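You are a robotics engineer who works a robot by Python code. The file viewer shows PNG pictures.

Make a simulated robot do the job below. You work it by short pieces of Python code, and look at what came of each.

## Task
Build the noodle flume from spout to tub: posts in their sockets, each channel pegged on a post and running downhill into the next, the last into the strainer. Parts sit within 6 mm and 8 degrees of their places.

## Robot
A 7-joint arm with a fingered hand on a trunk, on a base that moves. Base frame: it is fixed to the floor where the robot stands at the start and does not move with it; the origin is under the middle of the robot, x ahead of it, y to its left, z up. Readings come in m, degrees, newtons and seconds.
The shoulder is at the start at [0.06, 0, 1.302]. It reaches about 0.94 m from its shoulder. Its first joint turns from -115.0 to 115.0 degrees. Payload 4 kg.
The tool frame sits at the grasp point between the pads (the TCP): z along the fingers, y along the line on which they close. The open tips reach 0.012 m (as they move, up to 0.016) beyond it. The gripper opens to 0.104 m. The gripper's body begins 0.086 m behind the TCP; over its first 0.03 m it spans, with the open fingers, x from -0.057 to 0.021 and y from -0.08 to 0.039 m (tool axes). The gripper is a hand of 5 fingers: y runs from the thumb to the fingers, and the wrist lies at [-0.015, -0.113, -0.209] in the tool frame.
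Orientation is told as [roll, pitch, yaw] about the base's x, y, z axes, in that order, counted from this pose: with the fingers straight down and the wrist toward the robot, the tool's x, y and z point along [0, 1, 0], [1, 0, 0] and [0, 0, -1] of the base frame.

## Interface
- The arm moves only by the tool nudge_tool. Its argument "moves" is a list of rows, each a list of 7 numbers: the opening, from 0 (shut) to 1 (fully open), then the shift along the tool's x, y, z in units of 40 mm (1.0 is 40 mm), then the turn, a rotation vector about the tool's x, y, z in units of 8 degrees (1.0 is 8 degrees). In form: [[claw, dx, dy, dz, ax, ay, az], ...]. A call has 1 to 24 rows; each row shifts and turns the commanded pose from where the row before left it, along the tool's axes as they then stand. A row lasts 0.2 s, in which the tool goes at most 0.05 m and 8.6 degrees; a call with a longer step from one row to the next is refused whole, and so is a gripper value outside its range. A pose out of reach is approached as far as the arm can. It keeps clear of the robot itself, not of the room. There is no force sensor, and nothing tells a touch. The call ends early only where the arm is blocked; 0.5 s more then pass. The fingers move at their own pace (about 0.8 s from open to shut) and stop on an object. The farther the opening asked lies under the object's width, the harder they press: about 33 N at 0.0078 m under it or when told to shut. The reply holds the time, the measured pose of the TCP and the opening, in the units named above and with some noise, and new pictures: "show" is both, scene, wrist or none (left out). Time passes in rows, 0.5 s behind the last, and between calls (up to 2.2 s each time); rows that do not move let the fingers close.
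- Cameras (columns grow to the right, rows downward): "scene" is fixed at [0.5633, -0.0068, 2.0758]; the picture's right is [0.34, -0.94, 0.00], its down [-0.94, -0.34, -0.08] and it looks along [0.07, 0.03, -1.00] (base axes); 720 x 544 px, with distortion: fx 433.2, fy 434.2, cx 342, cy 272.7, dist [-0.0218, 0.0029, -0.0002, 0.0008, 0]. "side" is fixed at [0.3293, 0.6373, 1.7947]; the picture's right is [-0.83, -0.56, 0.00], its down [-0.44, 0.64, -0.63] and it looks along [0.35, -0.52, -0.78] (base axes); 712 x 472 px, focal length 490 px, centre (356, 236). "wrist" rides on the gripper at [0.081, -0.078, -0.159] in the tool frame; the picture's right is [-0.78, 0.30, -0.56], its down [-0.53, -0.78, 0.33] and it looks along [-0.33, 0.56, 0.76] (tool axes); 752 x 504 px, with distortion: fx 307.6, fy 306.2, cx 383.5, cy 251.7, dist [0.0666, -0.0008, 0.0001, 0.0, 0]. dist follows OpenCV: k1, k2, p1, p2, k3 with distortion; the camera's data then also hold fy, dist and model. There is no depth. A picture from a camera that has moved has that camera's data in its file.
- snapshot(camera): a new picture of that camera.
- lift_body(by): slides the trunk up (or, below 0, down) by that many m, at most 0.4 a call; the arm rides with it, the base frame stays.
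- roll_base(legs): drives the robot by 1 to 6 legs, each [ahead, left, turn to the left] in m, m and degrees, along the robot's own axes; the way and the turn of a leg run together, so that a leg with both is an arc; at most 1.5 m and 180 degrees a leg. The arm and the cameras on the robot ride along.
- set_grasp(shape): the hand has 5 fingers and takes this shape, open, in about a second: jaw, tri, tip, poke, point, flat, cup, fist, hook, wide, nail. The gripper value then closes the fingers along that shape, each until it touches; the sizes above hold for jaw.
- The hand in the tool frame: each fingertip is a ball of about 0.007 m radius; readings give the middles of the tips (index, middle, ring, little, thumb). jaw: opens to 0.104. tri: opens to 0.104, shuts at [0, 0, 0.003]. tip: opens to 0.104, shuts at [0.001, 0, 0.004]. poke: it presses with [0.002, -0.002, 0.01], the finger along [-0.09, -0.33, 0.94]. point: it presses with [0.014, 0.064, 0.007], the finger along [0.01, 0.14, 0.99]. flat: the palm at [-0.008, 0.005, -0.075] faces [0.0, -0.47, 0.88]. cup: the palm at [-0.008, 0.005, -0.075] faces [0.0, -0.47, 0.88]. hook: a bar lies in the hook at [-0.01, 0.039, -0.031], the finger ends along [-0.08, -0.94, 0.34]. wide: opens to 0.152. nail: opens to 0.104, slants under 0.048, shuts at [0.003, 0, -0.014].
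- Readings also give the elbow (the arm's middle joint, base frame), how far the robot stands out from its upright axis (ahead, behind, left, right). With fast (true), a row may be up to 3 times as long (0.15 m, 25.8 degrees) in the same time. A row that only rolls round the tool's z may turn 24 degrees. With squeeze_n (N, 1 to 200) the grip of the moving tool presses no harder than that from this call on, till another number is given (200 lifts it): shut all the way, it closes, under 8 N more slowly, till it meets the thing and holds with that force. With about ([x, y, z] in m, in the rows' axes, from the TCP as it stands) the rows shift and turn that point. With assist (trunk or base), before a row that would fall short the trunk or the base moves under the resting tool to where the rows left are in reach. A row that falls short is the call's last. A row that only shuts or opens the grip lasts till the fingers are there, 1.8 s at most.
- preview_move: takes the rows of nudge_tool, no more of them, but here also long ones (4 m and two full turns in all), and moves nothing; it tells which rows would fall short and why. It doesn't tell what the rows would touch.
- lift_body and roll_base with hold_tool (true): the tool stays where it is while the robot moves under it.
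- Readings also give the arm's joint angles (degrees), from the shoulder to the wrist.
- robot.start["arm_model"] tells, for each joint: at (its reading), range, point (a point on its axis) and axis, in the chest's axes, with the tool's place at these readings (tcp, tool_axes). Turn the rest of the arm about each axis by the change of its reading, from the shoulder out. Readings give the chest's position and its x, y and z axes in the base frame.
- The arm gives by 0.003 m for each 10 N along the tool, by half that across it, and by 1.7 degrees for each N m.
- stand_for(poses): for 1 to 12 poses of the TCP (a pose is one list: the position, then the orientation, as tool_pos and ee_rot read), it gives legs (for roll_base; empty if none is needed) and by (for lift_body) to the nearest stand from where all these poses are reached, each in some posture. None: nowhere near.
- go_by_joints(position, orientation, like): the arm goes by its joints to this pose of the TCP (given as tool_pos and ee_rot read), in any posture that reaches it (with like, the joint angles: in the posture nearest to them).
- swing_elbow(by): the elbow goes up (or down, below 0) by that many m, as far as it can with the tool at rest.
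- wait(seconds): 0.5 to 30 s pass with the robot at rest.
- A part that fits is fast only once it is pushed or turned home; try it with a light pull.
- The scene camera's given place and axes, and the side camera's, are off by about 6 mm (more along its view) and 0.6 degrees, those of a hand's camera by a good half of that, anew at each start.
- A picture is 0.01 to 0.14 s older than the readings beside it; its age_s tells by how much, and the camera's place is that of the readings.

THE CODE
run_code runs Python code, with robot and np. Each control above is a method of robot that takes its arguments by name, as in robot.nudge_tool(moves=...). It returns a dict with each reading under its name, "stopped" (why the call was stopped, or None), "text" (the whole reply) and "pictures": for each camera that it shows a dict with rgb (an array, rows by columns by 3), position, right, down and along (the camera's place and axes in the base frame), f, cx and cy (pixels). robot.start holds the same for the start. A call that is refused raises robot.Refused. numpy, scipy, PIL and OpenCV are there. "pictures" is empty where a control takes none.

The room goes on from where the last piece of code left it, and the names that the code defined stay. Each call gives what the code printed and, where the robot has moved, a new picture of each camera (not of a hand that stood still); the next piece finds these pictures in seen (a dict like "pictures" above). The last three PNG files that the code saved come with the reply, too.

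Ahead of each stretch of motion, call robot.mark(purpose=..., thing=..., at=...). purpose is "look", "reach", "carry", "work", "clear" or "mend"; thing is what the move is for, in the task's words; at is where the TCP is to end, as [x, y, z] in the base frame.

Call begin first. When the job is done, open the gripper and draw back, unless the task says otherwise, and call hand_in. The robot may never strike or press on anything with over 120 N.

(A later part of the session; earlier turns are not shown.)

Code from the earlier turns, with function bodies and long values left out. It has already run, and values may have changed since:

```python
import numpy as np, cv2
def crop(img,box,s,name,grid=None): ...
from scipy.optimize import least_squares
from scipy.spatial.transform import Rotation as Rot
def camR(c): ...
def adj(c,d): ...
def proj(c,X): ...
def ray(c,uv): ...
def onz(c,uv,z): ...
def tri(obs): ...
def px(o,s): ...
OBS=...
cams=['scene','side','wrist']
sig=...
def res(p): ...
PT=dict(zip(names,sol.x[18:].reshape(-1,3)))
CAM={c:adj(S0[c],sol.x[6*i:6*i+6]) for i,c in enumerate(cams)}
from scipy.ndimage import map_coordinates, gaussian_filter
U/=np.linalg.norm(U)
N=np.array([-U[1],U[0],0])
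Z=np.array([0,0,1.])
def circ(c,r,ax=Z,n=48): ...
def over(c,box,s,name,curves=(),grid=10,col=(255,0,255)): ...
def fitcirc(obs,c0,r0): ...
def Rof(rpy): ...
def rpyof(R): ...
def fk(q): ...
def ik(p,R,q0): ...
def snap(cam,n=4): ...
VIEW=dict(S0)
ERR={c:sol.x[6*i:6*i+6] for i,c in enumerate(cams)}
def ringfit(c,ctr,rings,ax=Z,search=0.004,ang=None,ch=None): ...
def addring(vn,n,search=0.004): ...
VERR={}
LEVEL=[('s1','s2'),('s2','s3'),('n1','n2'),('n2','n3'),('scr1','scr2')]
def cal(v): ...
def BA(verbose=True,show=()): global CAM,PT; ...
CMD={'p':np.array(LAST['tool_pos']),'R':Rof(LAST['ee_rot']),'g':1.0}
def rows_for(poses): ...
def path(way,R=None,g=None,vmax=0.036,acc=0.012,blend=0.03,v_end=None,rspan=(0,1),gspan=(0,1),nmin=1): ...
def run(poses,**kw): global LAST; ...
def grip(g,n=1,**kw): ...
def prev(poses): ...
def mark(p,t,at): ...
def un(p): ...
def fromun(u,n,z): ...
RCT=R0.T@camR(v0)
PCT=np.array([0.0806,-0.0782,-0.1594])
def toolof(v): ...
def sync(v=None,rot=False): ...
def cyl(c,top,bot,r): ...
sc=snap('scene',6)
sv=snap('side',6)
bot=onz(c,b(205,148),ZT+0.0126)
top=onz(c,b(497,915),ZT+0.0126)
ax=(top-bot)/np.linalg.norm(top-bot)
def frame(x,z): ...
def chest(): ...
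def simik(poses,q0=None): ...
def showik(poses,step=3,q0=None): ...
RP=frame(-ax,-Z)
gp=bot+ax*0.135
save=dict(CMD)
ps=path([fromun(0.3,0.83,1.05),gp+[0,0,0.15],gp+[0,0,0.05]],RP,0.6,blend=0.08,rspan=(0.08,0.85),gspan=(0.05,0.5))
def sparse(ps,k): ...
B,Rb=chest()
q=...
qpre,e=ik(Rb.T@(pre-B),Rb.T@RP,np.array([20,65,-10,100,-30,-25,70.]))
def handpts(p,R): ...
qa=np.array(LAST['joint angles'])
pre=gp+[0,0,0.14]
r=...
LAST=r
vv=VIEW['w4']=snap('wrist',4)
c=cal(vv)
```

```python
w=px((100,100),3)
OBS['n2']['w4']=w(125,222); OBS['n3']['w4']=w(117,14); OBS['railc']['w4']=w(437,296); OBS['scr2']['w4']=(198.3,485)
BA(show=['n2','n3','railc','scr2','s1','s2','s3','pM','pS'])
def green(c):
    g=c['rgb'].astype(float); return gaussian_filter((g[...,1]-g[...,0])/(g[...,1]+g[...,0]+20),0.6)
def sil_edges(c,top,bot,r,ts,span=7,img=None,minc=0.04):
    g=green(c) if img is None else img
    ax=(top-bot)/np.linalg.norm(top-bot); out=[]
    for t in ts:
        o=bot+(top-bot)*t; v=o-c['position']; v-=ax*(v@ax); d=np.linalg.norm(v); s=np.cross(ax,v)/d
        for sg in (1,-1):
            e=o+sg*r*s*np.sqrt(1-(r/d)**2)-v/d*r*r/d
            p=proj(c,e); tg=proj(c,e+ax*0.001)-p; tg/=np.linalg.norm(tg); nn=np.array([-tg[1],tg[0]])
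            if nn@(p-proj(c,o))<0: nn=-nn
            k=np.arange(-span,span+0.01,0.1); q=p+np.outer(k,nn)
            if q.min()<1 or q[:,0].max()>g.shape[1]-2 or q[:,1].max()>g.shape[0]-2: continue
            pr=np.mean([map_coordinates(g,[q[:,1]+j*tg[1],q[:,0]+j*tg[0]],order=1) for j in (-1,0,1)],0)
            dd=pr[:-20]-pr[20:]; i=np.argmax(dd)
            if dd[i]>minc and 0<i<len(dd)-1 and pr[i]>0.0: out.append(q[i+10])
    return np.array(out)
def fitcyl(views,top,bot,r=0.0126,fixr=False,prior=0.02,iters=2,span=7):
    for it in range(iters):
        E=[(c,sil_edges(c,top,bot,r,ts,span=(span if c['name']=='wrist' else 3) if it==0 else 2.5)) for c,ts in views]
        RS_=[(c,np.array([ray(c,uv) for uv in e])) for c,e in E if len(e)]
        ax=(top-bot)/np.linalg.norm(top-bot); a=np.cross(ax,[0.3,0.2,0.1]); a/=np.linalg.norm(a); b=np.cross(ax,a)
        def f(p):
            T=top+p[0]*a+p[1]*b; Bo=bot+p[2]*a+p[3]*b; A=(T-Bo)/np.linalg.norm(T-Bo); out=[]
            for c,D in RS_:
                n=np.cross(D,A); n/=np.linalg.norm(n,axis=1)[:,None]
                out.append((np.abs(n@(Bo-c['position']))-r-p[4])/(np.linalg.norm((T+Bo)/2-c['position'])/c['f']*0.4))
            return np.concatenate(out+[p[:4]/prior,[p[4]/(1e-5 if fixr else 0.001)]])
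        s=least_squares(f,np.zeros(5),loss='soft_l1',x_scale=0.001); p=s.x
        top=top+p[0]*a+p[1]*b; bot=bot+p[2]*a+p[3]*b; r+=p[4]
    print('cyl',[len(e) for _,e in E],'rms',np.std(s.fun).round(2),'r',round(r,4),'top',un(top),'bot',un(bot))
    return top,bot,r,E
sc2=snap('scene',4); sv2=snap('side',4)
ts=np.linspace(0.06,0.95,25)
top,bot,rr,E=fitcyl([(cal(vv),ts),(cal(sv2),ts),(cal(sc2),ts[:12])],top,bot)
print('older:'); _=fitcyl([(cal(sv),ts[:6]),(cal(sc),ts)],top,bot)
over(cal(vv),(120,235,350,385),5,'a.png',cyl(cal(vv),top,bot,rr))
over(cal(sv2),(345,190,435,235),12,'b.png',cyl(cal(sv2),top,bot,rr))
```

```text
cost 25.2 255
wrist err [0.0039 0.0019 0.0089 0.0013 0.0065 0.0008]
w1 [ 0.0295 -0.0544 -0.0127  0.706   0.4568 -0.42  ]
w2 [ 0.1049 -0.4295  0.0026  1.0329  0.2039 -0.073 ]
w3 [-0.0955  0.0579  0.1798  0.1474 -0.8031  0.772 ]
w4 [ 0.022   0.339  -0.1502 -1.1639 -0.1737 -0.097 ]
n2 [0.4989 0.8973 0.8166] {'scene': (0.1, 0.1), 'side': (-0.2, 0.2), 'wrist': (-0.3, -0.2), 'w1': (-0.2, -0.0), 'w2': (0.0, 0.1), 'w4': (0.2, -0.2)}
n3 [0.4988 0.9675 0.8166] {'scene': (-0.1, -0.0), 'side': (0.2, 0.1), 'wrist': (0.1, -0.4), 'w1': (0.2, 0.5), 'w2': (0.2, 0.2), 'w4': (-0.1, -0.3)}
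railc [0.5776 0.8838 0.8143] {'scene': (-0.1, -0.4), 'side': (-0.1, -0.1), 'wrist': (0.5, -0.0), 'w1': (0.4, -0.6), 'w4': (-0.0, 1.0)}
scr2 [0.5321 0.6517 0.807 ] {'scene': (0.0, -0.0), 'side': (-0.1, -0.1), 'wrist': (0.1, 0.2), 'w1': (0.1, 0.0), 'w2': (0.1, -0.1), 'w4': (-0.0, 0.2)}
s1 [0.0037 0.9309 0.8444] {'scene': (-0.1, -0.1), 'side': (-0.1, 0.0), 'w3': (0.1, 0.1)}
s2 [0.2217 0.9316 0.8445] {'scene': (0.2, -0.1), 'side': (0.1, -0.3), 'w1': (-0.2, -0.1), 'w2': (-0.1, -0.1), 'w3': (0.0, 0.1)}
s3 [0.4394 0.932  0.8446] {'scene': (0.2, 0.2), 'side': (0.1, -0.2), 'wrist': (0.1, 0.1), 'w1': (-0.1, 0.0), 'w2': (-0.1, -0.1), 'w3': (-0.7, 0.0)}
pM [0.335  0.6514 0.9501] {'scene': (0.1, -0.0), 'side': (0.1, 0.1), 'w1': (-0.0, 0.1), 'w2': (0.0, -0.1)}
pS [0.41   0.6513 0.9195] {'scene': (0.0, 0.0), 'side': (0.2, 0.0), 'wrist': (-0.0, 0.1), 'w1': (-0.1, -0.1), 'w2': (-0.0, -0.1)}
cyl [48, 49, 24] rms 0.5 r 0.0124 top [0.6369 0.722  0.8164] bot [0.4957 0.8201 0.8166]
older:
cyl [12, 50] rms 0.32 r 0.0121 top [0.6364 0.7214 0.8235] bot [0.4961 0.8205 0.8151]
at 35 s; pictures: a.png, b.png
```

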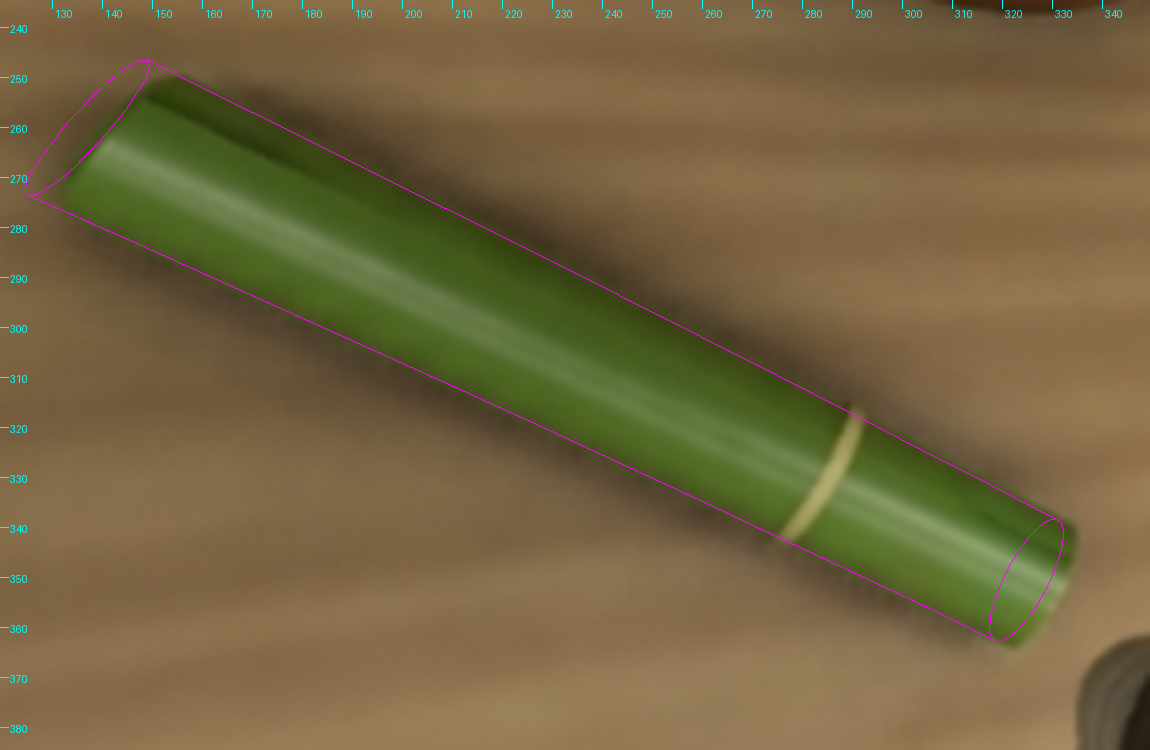

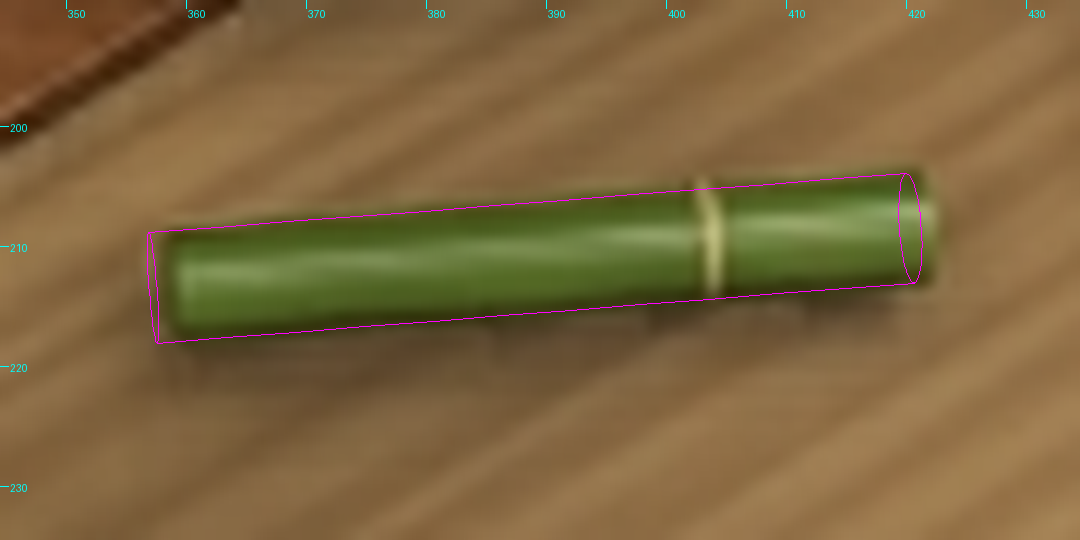

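```python
TOOLCAM=dict(VIEW['w2']); TOOLCAM.update(position=PCT,right=RCT[:,0],down=RCT[:,1],along=RCT[:,2]); TOOLCAM.pop('key',None)
TIPS=[(np.array([0.0088,0.0385,0.0041]),(379.2,253.8)),(np.array([-0.0088,0.0382,0.0037]),(398.8,267.4))]
def BA(verbose=True,show=(),sp=0.0008,sr=0.18):
    global PT,CAM
    for k,v in VIEW.items(): v['key']=k
    nm=[n for n in OBS if len(OBS[n])>1]
    wv=[k for k,v in VIEW.items() if v['name']=='wrist' and any(k in OBS[n] for n in nm)]
    for n in nm:
        if n not in PT: PT[n]=tri([(cal(VIEW[k]),uv) for k,uv in OBS[n].items()])
    per={k:([i for i,n in enumerate(nm) if k in OBS[n]]) for k in VIEW}
    per={k:(np.array(ix),np.array([OBS[nm[i]][k] for i in ix])) for k,ix in per.items() if ix}
    o=18+6*len(wv)
    def res(p):
        X=p[o:].reshape(-1,3); r=[]
        for k,(ix,uv) in per.items():
            v=VIEW[k]; i=cams.index(v['name']); c=adj(v,p[6*i:6*i+6])
            if k in wv: j=18+6*wv.index(k); c=adj(c,p[j:j+6])
            r.append(((np.atleast_2d(proj(c,X[ix]))-uv)/(0.5 if k in wv else 0.3)).ravel())
        for i,c in enumerate(cams): r.append(p[6*i:6*i+6]/sig[c])
        r.append(p[18:o]/np.tile([sp]*3+[np.radians(sr)]*3,len(wv)))
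        c=adj(TOOLCAM,p[12:18])
        for x,uv in TIPS: r.append((proj(c,x)-uv)/1.2)
        D=dict(zip(nm,X)); r.append([(D[a][2]-D[b][2])/0.0003 for a,b in LEVEL])
        return np.concatenate(r)
    p0=np.r_[np.concatenate([ERR[c] for c in cams]),np.concatenate([VERR.get(k,np.zeros(6)) for k in wv]),np.concatenate([PT[n] for n in nm])]
    s=least_squares(res,p0,loss='soft_l1',f_scale=2,x_scale=0.001)
    for i,c in enumerate(cams): ERR[c]=s.x[6*i:6*i+6]
    for j,k in enumerate(wv): VERR[k]=s.x[18+6*j:24+6*j]
    for n,x in zip(nm,s.x[o:].reshape(-1,3)): PT[n]=x
    CAM={c:cal(VIEW[c]) for c in cams}
    if verbose:
        print('cost',round(s.cost,1),len(s.fun)); print('wrist err',ERR['wrist'])
        for k in wv[-5:]: print(k,(VERR[k]*1000).round(1))
        for n in show: print(n,un(PT[n]),{k:tuple(np.round(proj(cal(VIEW[k]),PT[n])-uv,1).tolist()) for k,uv in OBS[n].items()})
BA(show=['n2','scr2','s1','s2','s3','pM','pS'])
top,bot,rr,E=fitcyl([(cal(vv),ts),(cal(sv2),ts),(cal(sc2),ts[:12])],top,bot)
def truetool(v):
    c=cal(v); t=adj(TOOLCAM,ERR['wrist']); R=camR(c)@camR(t).T; return c['position']-R@t['position'],R
p,R=truetool(vv); print(un(p),rpyof(R),un(toolof(vv)[0]),un(np.array(LAST['tool_pos'])))
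over(cal(vv),(120,235,350,385),5,'a.png',cyl(cal(vv),top,bot,rr))
```

```text
cost 22.6 259
wrist err [0.0017 0.0007 0.0081 0.001  0.0049 0.0001]
wrist [ 0.2  0.1  0.1 -0.2  2.1  0.5]
w1 [ 0.1 -0.2 -0.   1.5  1.7 -1.1]
w2 [-0.  -0.6  0.1  1.3  0.8 -0.9]
w3 [-0.1  0.   0.4  1.1 -1.9  2.3]
w4 [ 0.2  0.8 -0.4 -3.6 -0.8 -0.6]
n2 [0.4959 0.8974 0.8155] {'scene': (0.2, 0.0), 'side': (-0.2, 0.2), 'wrist': (-0.4, -0.2), 'w1': (-0.2, 0.0), 'w2': (0.0, 0.2), 'w4': (0.2, -0.2)}
scr2 [0.5293 0.6514 0.8063] {'scene': (-0.0, -0.0), 'side': (-0.1, -0.1), 'wrist': (0.1, 0.0), 'w1': (0.0, 0.0), 'w2': (-0.0, -0.1), 'w4': (0.0, 0.1)}
s1 [0.0003 0.9308 0.8432] {'scene': (0.0, -0.0), 'side': (-0.1, 0.0), 'w3': (0.1, 0.1)}
s2 [0.2182 0.9315 0.8432] {'scene': (0.1, -0.1), 'side': (0.1, -0.2), 'w1': (-0.2, 0.0), 'w2': (-0.1, -0.1), 'w3': (-0.0, 0.1)}
s3 [0.4362 0.9323 0.8433] {'scene': (0.2, 0.1), 'side': (0.1, -0.1), 'wrist': (-0.0, 0.1), 'w1': (-0.2, 0.1), 'w2': (-0.2, -0.1), 'w3': (-0.2, -0.0)}
pM [0.3322 0.651  0.9496] {'scene': (0.0, -0.0), 'side': (0.1, 0.1), 'w1': (-0.0, 0.0), 'w2': (0.0, -0.1)}
pS [0.4072 0.651  0.9188] {'scene': (-0.0, 0.0), 'side': (0.1, 0.0), 'wrist': (0.1, 0.1), 'w1': (-0.0, -0.1), 'w2': (-0.0, -0.1)}
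cyl [48, 49, 24] rms 0.52 r 0.0124 top [0.636  0.7207 0.8155] bot [0.4948 0.8187 0.8156]
[0.6025 0.7386 0.9603] [ -0.3029  -0.1595 -49.994 ] [0.6027 0.7401 0.9604] [0.6024 0.7376 0.9617]
at 35 s; pictures: a.png
```

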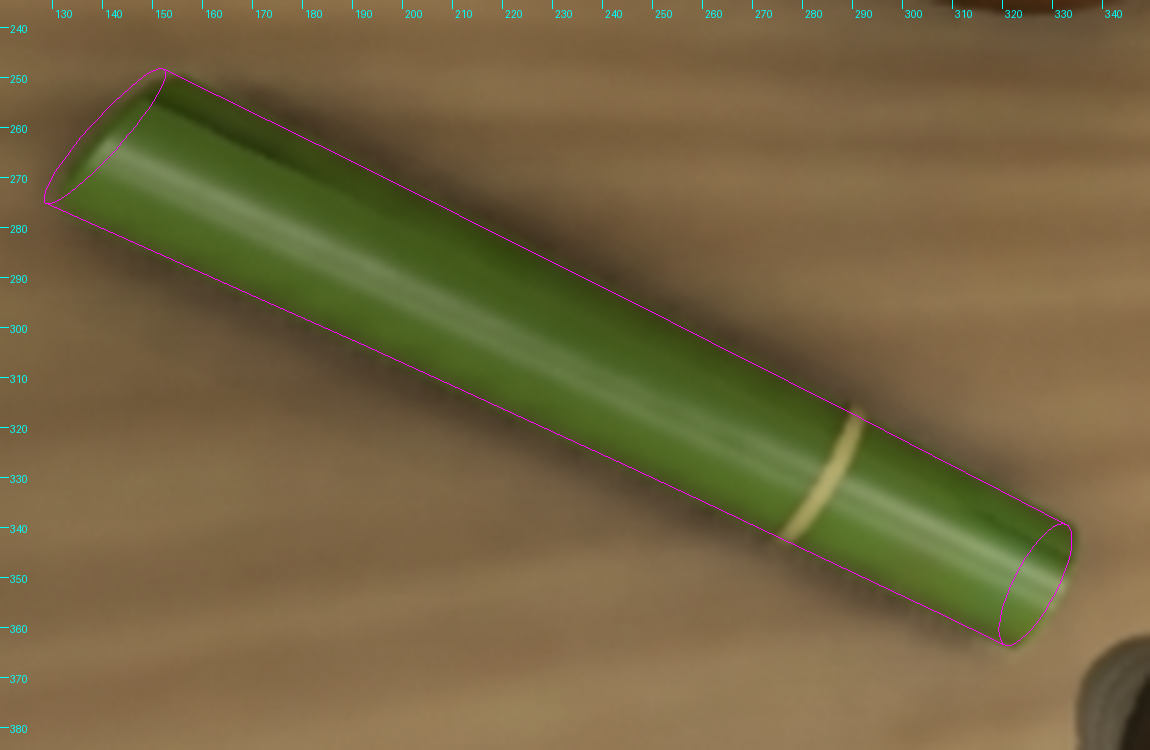

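```python
ax=(top-bot); ax[2]=0; ax/=np.linalg.norm(ax); RP=frame(-ax,-Z)
gp=bot+ax*0.135; gp[2]=0.8175
CMD['p']=p.copy()
mark('mend','tall post',gp)
run(path([gp+[0,0,0.05],gp],RP,0.5,acc=0.01,v_end=0.6))
grip(0.0,squeeze_n=12)
vv=snap('wrist',3); p,R=toolof(vv); print(un(p),rpyof(R),un(gp))
over(cal(vv),(60,120,460,420),3,'a.png',cyl(cal(vv),top,bot,rr),grid=20)
```

```text
t 37.3 rows 8 un [0.6059 0.7408 0.8196] err mm [ 0.2 -1.   2.1] rot [-0.1, -0.1, -49.9] cmd [  0.    0.  -49.7] w 0.0527 q [11.3, 83.5, -24.9, 87.3, -18.3, -26.1, 47.4]
t 39.6 rows 1 un [0.606  0.7407 0.8193] err mm [ 0.3 -1.1  1.8] rot [-0.1, -0.1, -49.9] cmd [  0.    0.  -49.7] w 0.0212 q [11.3, 83.5, -24.9, 87.3, -18.3, -26.1, 47.4]
[[0.0095, 0.0163, 0.0049], [-0.0088, 0.0156, 0.0037], [-0.0255, -0.0075, -0.0621], [-0.0361, -0.0083, -0.0692], [0.0002, -0.0188, 0.0023]]
[0.6057 0.7431 0.8177] [ -0.1276  -0.1447 -49.9639] [0.6057 0.7418 0.8175]
at 40 s; pictures: scene, wrist, side, a.png
```

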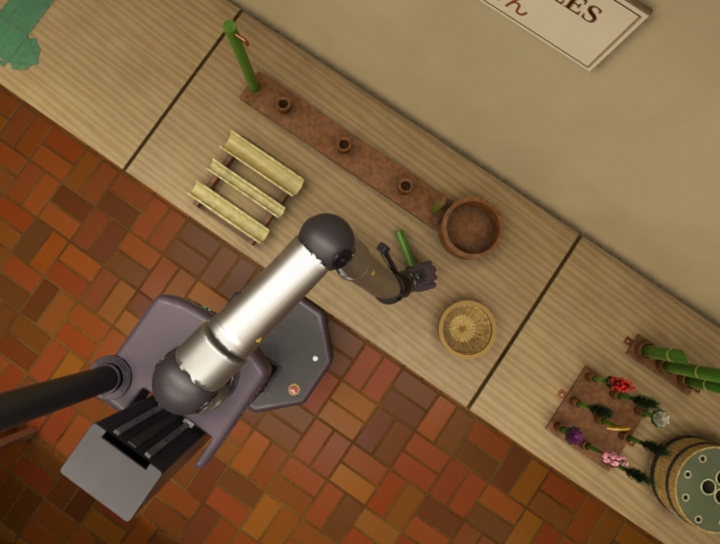

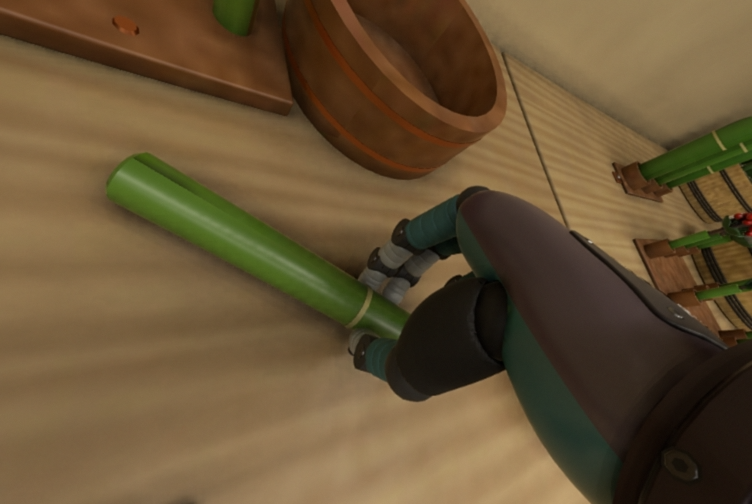

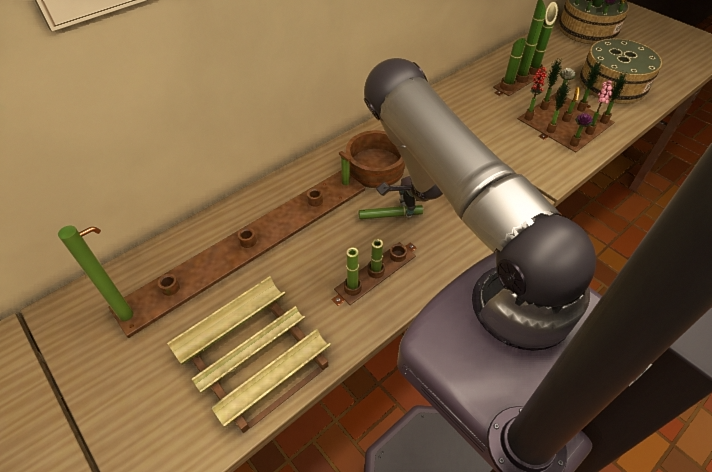

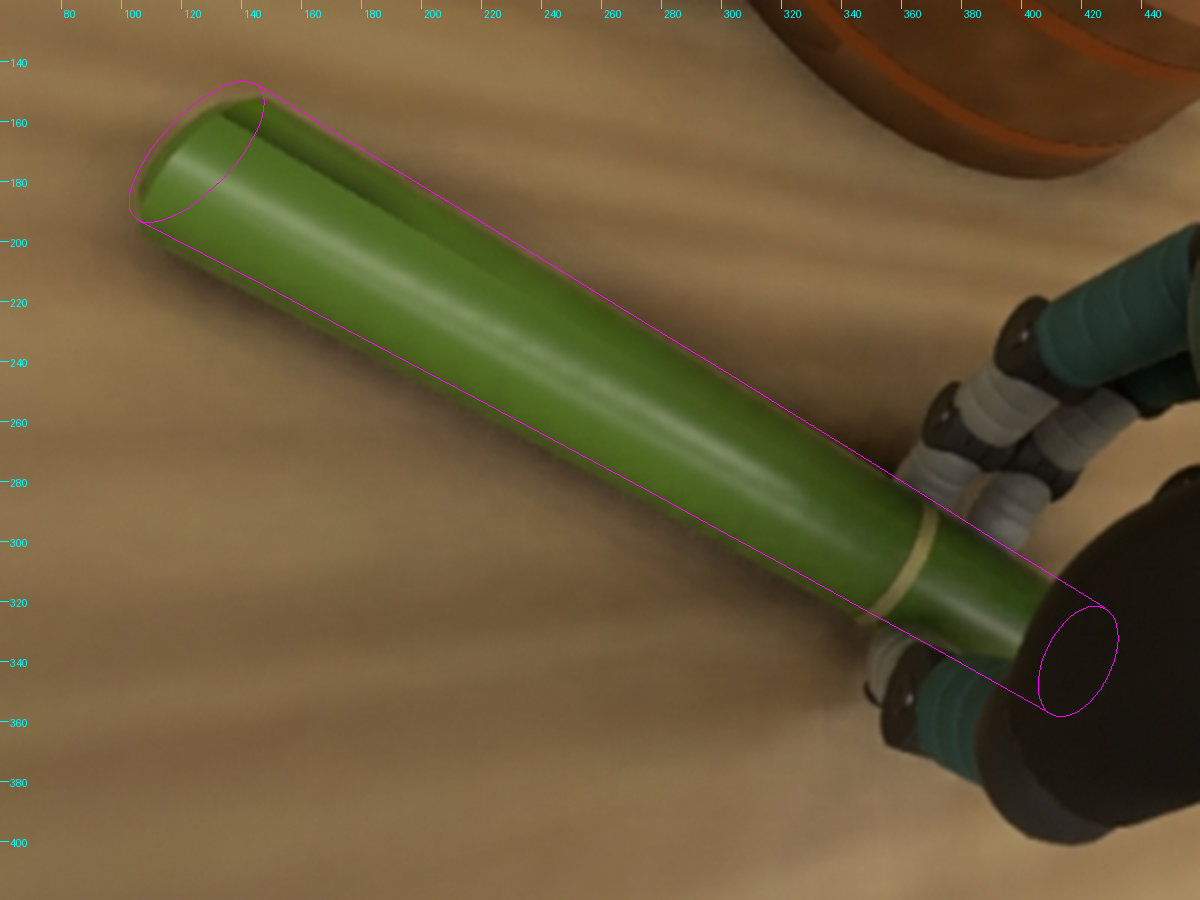

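```python
vA=vv
mark('mend','tall post',fromun(0.0003,0.931,0.95))
r=run(path([CMD['p']+[0,0,0.05]],acc=0.007)); print(r['fingertips'])
vv=snap('wrist',3)
def toolcam(v):
    c=adj(TOOLCAM,ERR['wrist']); c['rgb']=v['rgb']; return c
T0,B0=np.array([-0.037,0,0.002]),np.array([0.135,0,0.002])
tsw=np.linspace(0.06,0.68,25)
for v in (vA,vv):
    t_,b_,r_,E=fitcyl([(toolcam(v),tsw)],T0,B0,0.0124,fixr=True,span=12,iters=3); print(t_,b_)
over(toolcam(vv),(60,120,460,420),3,'a.png',cyl(toolcam(vv),t_,b_,rr),grid=20)
```

```text
t 41.2 rows 5 un [0.607  0.7405 0.8689] err mm [ 1.3 -1.2  1.4] rot [-0.2, -0.1, -49.9] cmd [  0.    0.  -49.7] w 0.02 q [11.5, 75.3, -24.6, 93.4, -22.3, -24.7, 47.9]
[[0.0095, 0.0163, 0.0049], [-0.0088, 0.0156, 0.0037], [-0.0245, -0.0052, -0.0645], [-0.0374, -0.0048, -0.0716], [-0.0002, -0.0201, 0.0025]]
cyl [46] rms 0.34 r 0.0124 top [ 0.6306 -0.0348 -0.0001] bot [ 0.5868  0.1315 -0.0007]
[-0.037  -0.0037 -0.0001] [ 0.135  -0.0043 -0.0007]
cyl [50] rms 0.34 r 0.0124 top [ 0.6282 -0.0355  0.0034] bot [0.587  0.1316 0.0075]
[-0.037  -0.0012  0.0034] [ 0.135  -0.0045  0.0075]
at 41 s; pictures: scene, wrist, side, a.png
```

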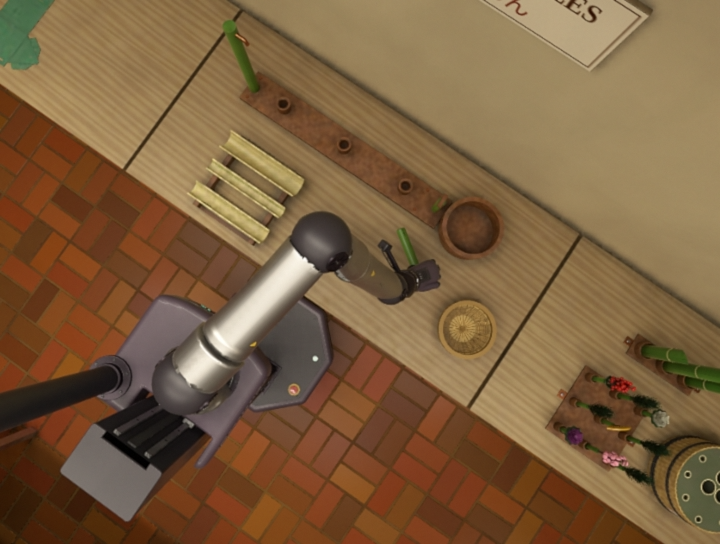

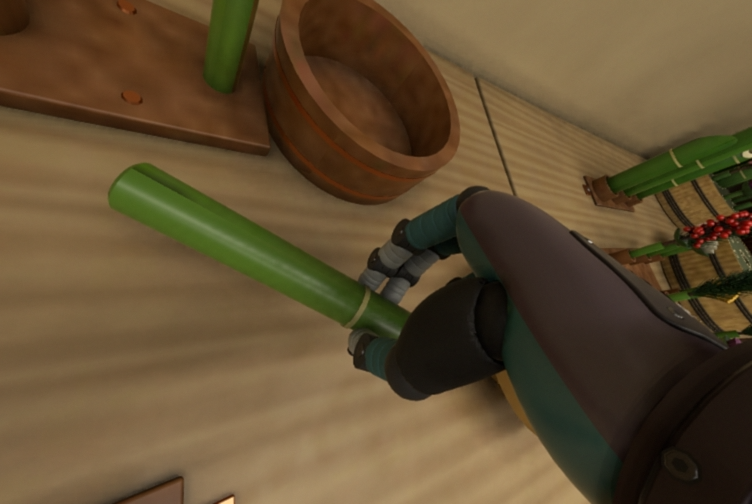

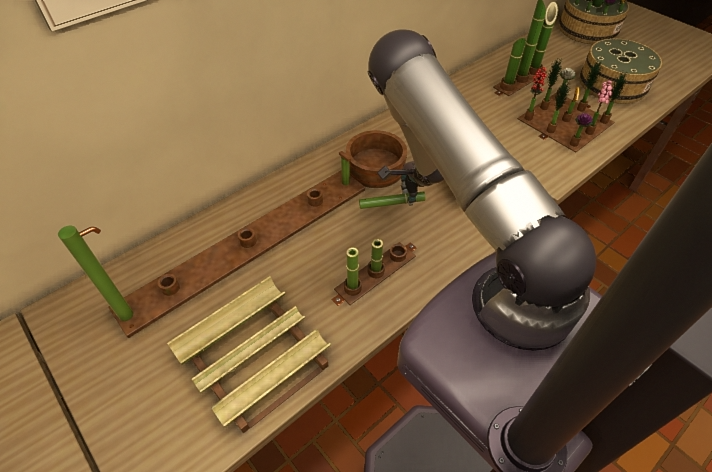

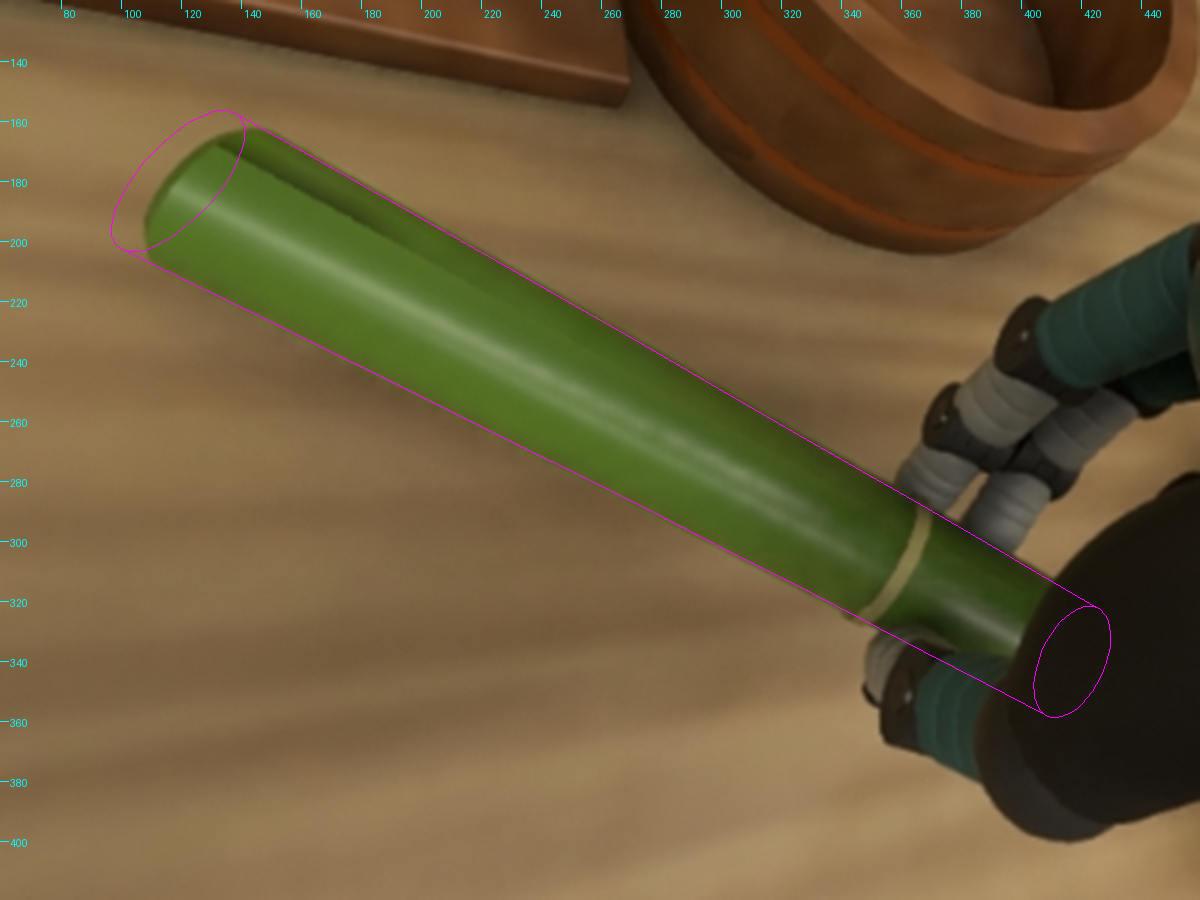

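```python
import inspect
def path(way,R=None,g=None,vmax=0.036,acc=0.012,blend=0.03,v_end=None,rspan=(0,1),gspan=(0,1),nmin=1,rmax=7):
    pts=[CMD['p']]+[np.array(w,float) for w in way]
    dense=[pts[0]]
    for i in range(1,len(pts)-1):
        a,b,c=pts[i-1:i+2]; la,lc=np.linalg.norm(a-b),np.linalg.norm(c-b)
        bl=blend[i-1] if np.ndim(blend) else blend
        A=b+(a-b)/la*min(bl,la*(0.5 if i>1 else 0.95)); C=b+(c-b)/lc*min(bl,lc*(0.5 if i<len(pts)-2 else 0.95))
        for t in np.linspace(0,1,15): dense.append((1-t)**2*A+2*t*(1-t)*b+t*t*C)
    dense.append(pts[-1]); dense=np.array(dense)
    s=np.r_[0,np.cumsum(np.linalg.norm(np.diff(dense,axis=0),axis=1)+1e-12)]; L=s[-1]
    R=CMD['R'] if R is None else R; g=CMD['g'] if g is None else g
    rv=Rot.from_matrix(CMD['R'].T@R).as_rotvec(); n=nmin
    while True:
        k=np.arange(1,n+1); v=np.minimum(vmax,np.minimum(acc*k,acc*(n+1-k)*(1 if v_end is None else v_end)))
        f=np.cumsum(v)/v.sum(); fr=np.clip((f-rspan[0])/(rspan[1]-rspan[0]),0,1)
        if v.sum()>=L and np.degrees(np.linalg.norm(rv))*np.max(np.diff(np.r_[0,fr]))<=rmax: break
        n+=1
    fg=np.clip((f-gspan[0])/(gspan[1]-gspan[0]),0,1)
    return [(np.array([np.interp(fi*L,s,dense[:,j]) for j in range(3)]),CMD['R']@Rot.from_rotvec(rv*a).as_matrix(),CMD['g']+(g-CMD['g'])*b) for fi,a,b in zip(f,fr,fg)]
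th=28; RS=frame(-Z,N*np.cos(np.radians(th))-U*np.sin(np.radians(th)))
s=un(PT['s1'])
ps=path([CMD['p']+[0,0,0.2],fromun(0.16,0.90,1.09),fromun(s[0],s[1],1.008)],RS,blend=[0.12,0.08],rspan=(0.03,0.98),rmax=8.2,vmax=0.04)
print(len(ps)); prev(ps)
for p,R,_ in ps[::2]: print({k:un(v).round(2).tolist() for k,v in handpts(p,R).items()})
```

```text
24
every row is in reach
fingertips at the last pose, as now bent (base frame): [[1.058, 0.373, 1.0], [1.058, 0.372, 1.018], [0.996, 0.336, 1.034], [0.99, 0.335, 1.046], [1.065, 0.337, 1.009]]
{'tcp': [0.61, 0.74, 0.88], 'cam': [0.49, 0.72, 1.04], 'wrist': [0.55, 0.64, 1.09], 'foot': [0.49, 0.82, 0.88]}
{'tcp': [0.61, 0.74, 0.93], 'cam': [0.49, 0.7, 1.08], 'wrist': [0.55, 0.62, 1.13], 'foot': [0.49, 0.81, 0.93]}
{'tcp': [0.6, 0.75, 1.01], 'cam': [0.47, 0.66, 1.13], 'wrist': [0.54, 0.59, 1.18], 'foot': [0.47, 0.79, 0.99]}
{'tcp': [0.55, 0.76, 1.06], 'cam': [0.42, 0.64, 1.15], 'wrist': [0.5, 0.57, 1.2], 'foot': [0.42, 0.78, 1.03]}
{'tcp': [0.48, 0.79, 1.07], 'cam': [0.37, 0.63, 1.13], 'wrist': [0.45, 0.58, 1.18], 'foot': [0.35, 0.79, 1.02]}
{'tcp': [0.41, 0.81, 1.08], 'cam': [0.33, 0.64, 1.1], 'wrist': [0.41, 0.59, 1.15], 'foot': [0.29, 0.8, 1.01]}
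{'tcp': [0.34, 0.84, 1.08], 'cam': [0.29, 0.65, 1.07], 'wrist': [0.37, 0.61, 1.13], 'foot': [0.24, 0.81, 0.99]}
{'tcp': [0.27, 0.86, 1.08], 'cam': [0.26, 0.67, 1.04], 'wrist': [0.34, 0.64, 1.11], 'foot': [0.19, 0.83, 0.98]}
{'tcp': [0.2, 0.89, 1.09], 'cam': [0.23, 0.71, 1.02], 'wrist': [0.31, 0.68, 1.1], 'foot': [0.14, 0.86, 0.97]}
{'tcp': [0.13, 0.91, 1.07], 'cam': [0.21, 0.75, 0.99], 'wrist': [0.27, 0.72, 1.08], 'foot': [0.09, 0.89, 0.94]}
{'tcp': [0.06, 0.92, 1.04], 'cam': [0.18, 0.79, 0.95], 'wrist': [0.24, 0.76, 1.05], 'foot': [0.04, 0.91, 0.9]}
{'tcp': [0.01, 0.93, 1.01], 'cam': [0.15, 0.82, 0.93], 'wrist': [0.21, 0.8, 1.03], 'foot': [0.01, 0.93, 0.88]}
at 41 s; pictures: scene, wrist, side
```

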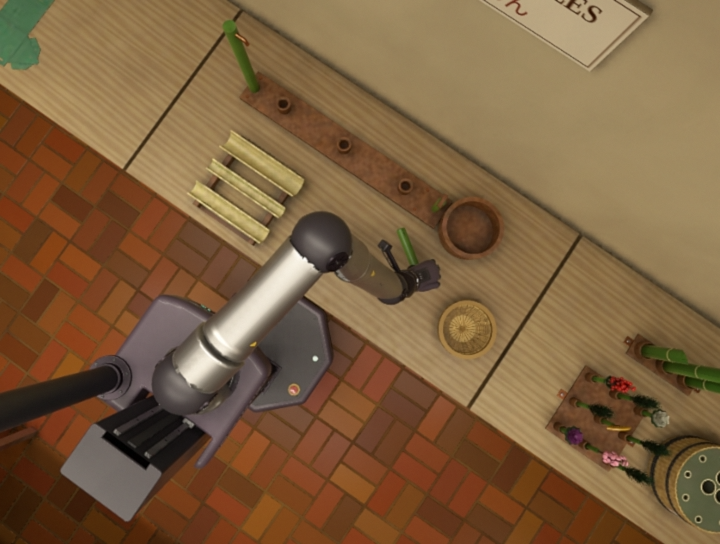

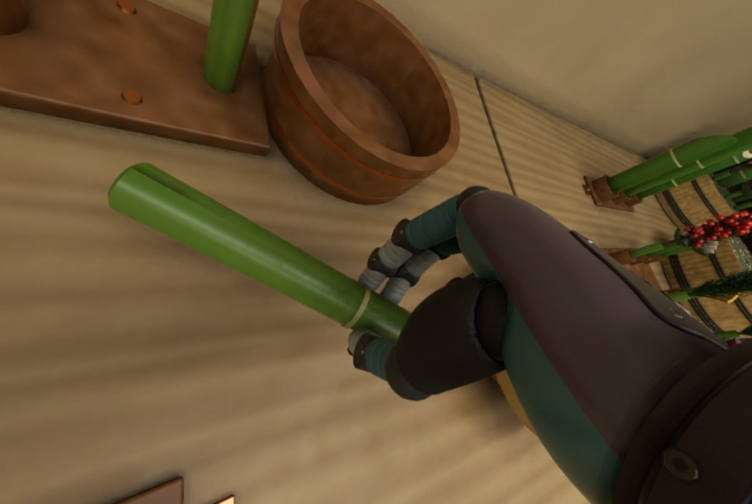

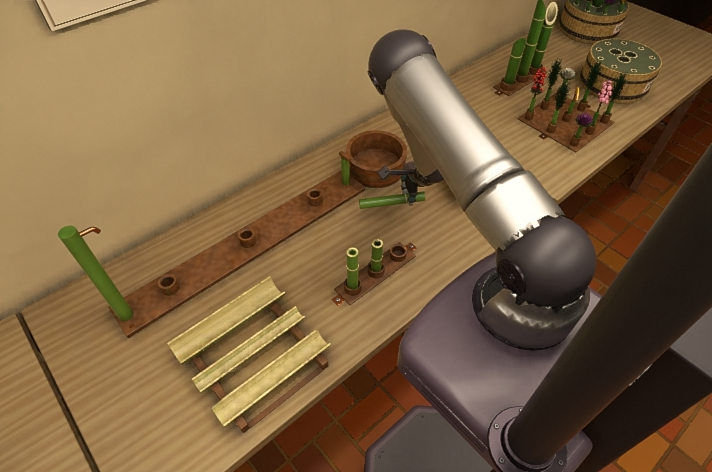

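```python
mark('carry','tall post',fromun(s[0],s[1],0.95))
r=run(ps); print(r['fingertips'])
vv=VIEW['w5']=snap('wrist',4); sv=snap('side',4); sc=snap('scene',4)
p,R=toolof(vv); print(un(p),rpyof(R))
t_,b_,r_,E=fitcyl([(toolcam(vv),tsw)],t_,b_,0.0124,fixr=True,span=12,iters=3); print(t_,b_)
top,bot=p+R@t_,p+R@b_; print(un(top),un(bot))
over(cal(vv),(0,40,460,420),3,'a.png',cyl(cal(vv),top,bot,rr)+[circ(PT['s1'],0.0135),circ(PT['s1'],0.02)],grid=20)
over(cal(sv),(110,190,230,310),9,'b.png',cyl(cal(sv),top,bot,rr)+[circ(PT['s1'],0.0135)])
over(cal(sc),(235,30,335,130),9,'c.png',cyl(cal(sc),top,bot,rr)+[circ(PT['s1'],0.0135)])
```

```text
t 46.9 rows 24 un [-0.0013  0.9294  1.0096] err mm [-1.6 -1.4  1.6] rot [-89.8, -0.2, 103.1] cmd [-90.    0.  103.1] w 0.02 q [-39.0, 97.9, -47.9, 60.8, -11.7, -85.5, -40.3]
[[0.0086, 0.0151, 0.0043], [-0.0088, 0.0156, 0.0037], [-0.0249, -0.0042, -0.0646], [-0.0374, -0.0048, -0.0716], [0.0009, -0.0195, 0.003]]
[-0.0015  0.9314  1.0087] [-89.9535  -0.2021 103.2091]
cyl [50] rms 0.25 r 0.0124 top [ 0.6274 -0.0358  0.0075] bot [0.5849 0.1311 0.0054]
[-0.0371 -0.0003  0.0075] [ 0.1351 -0.0023  0.0054]
[-0.0046  0.9383  1.0458] [-0.0024  0.9369  0.8736]
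at 47 s; pictures: scene, wrist, side, a.png, b.png, c.png
```

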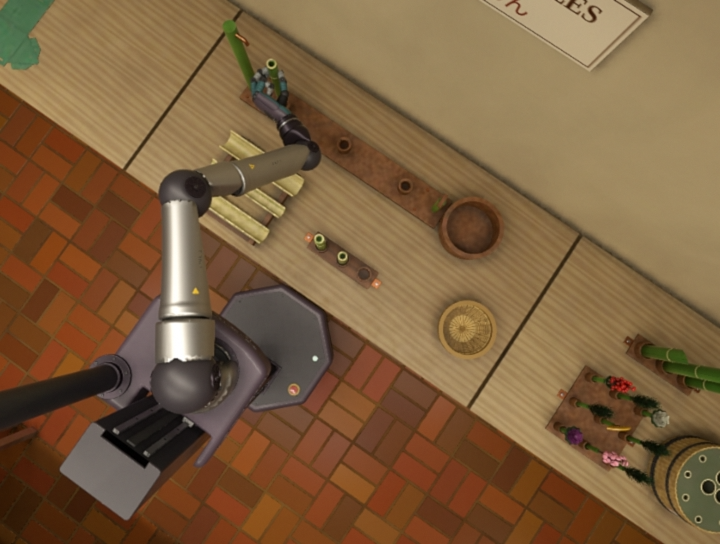

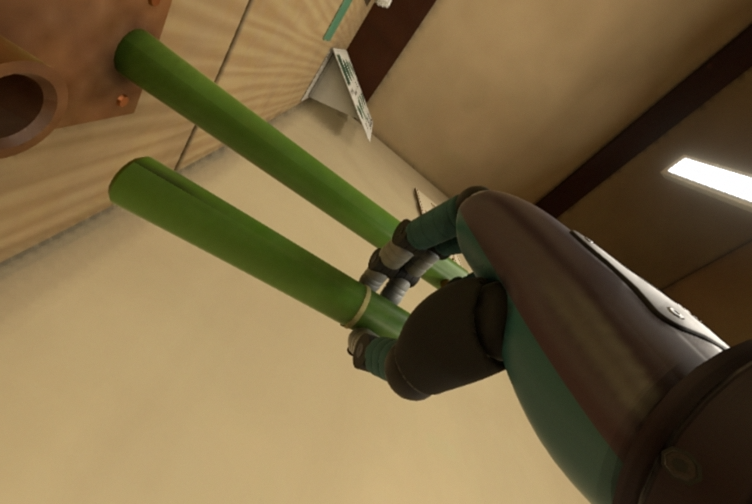

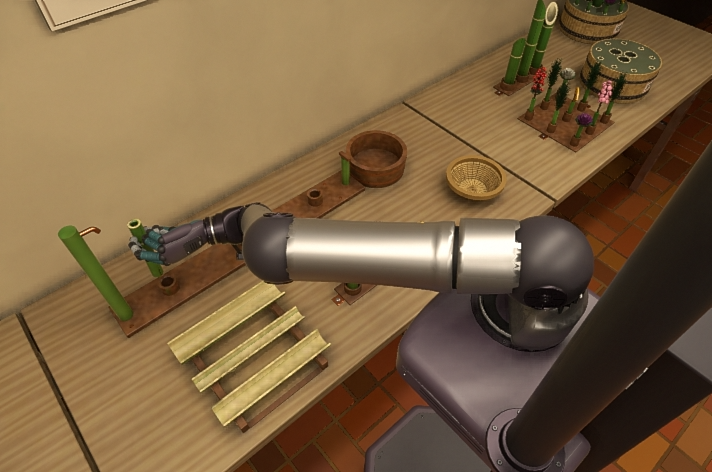

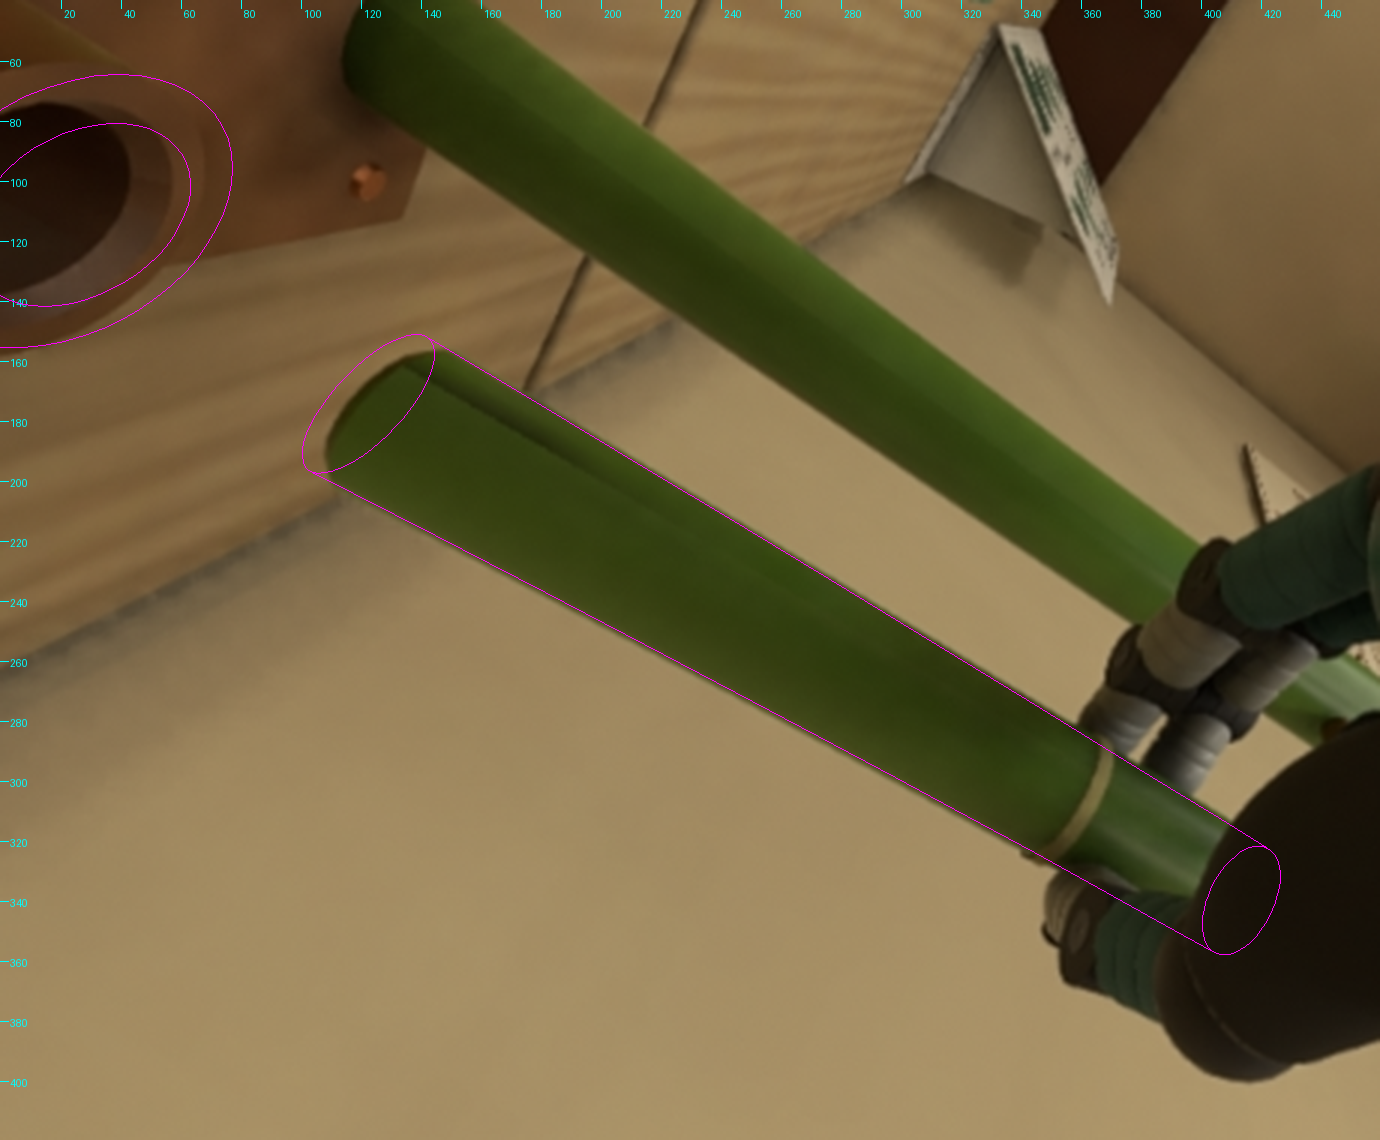

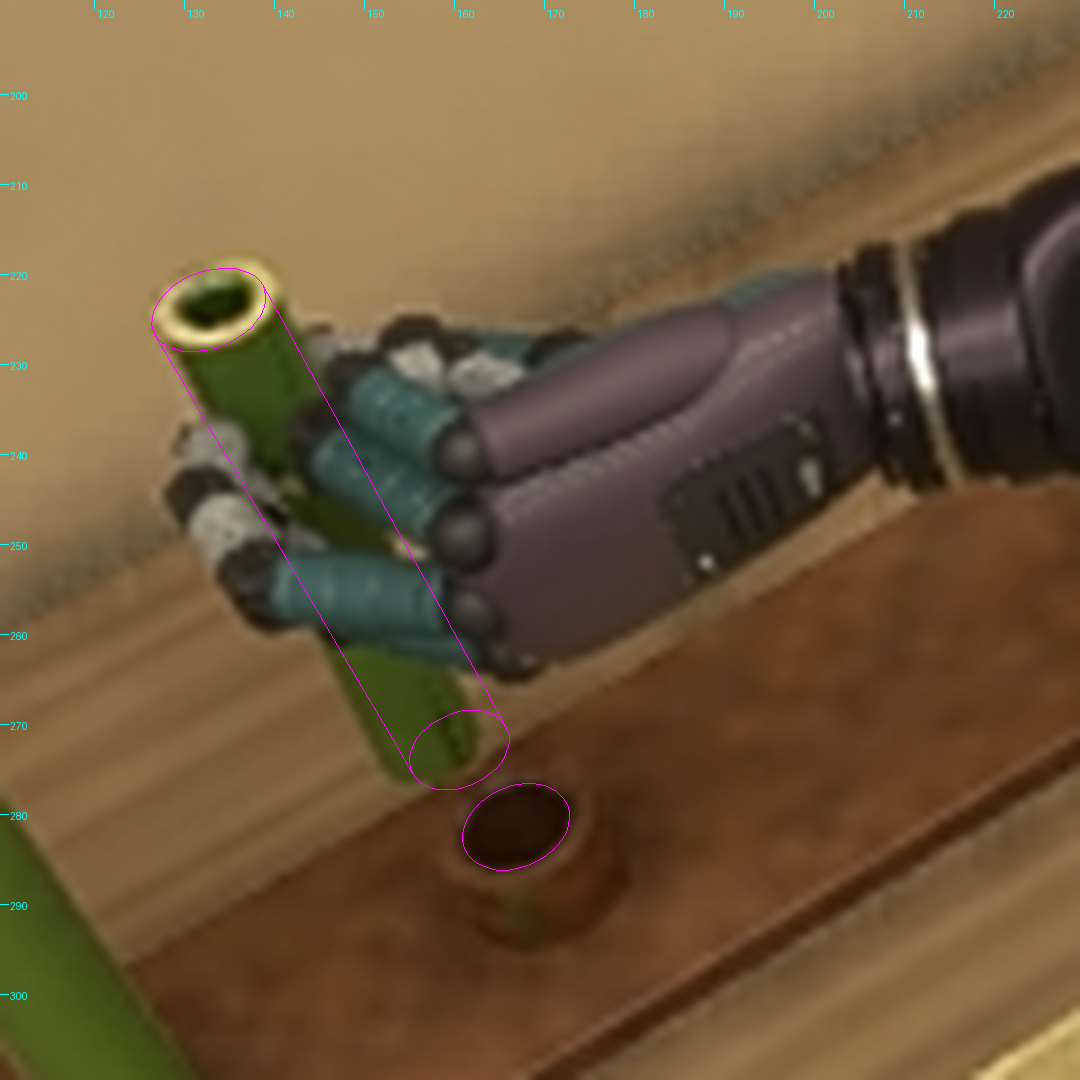

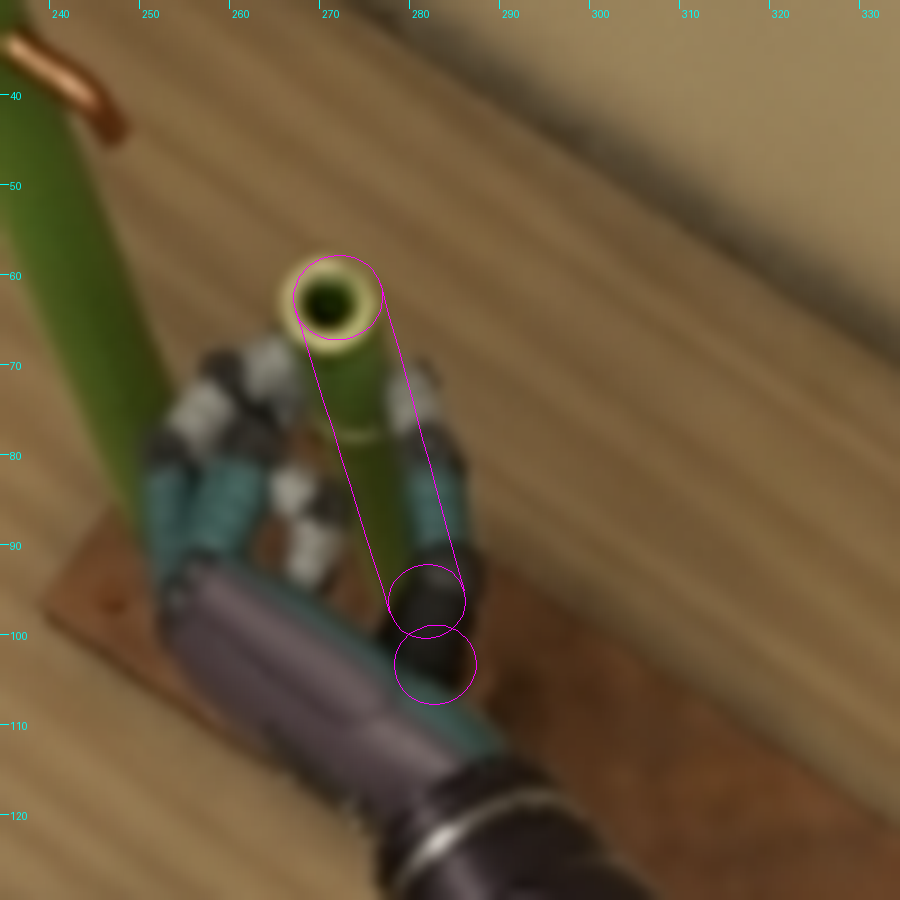

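```python
def bright(img,g=0.6): return (255*(img/255.)**g).astype(np.uint8)
crop(bright(vv['rgb']),(0,0,180,170),7,'a.png',10)
crop(bright(VIEW['w3']['rgb']),(90,245,320,375),6,'b.png',10)
crop(bright(vv['rgb']),(90,140,190,230),10,'c.png',10)
```

```text
at 47 s; pictures: a.png, b.png, c.png
```

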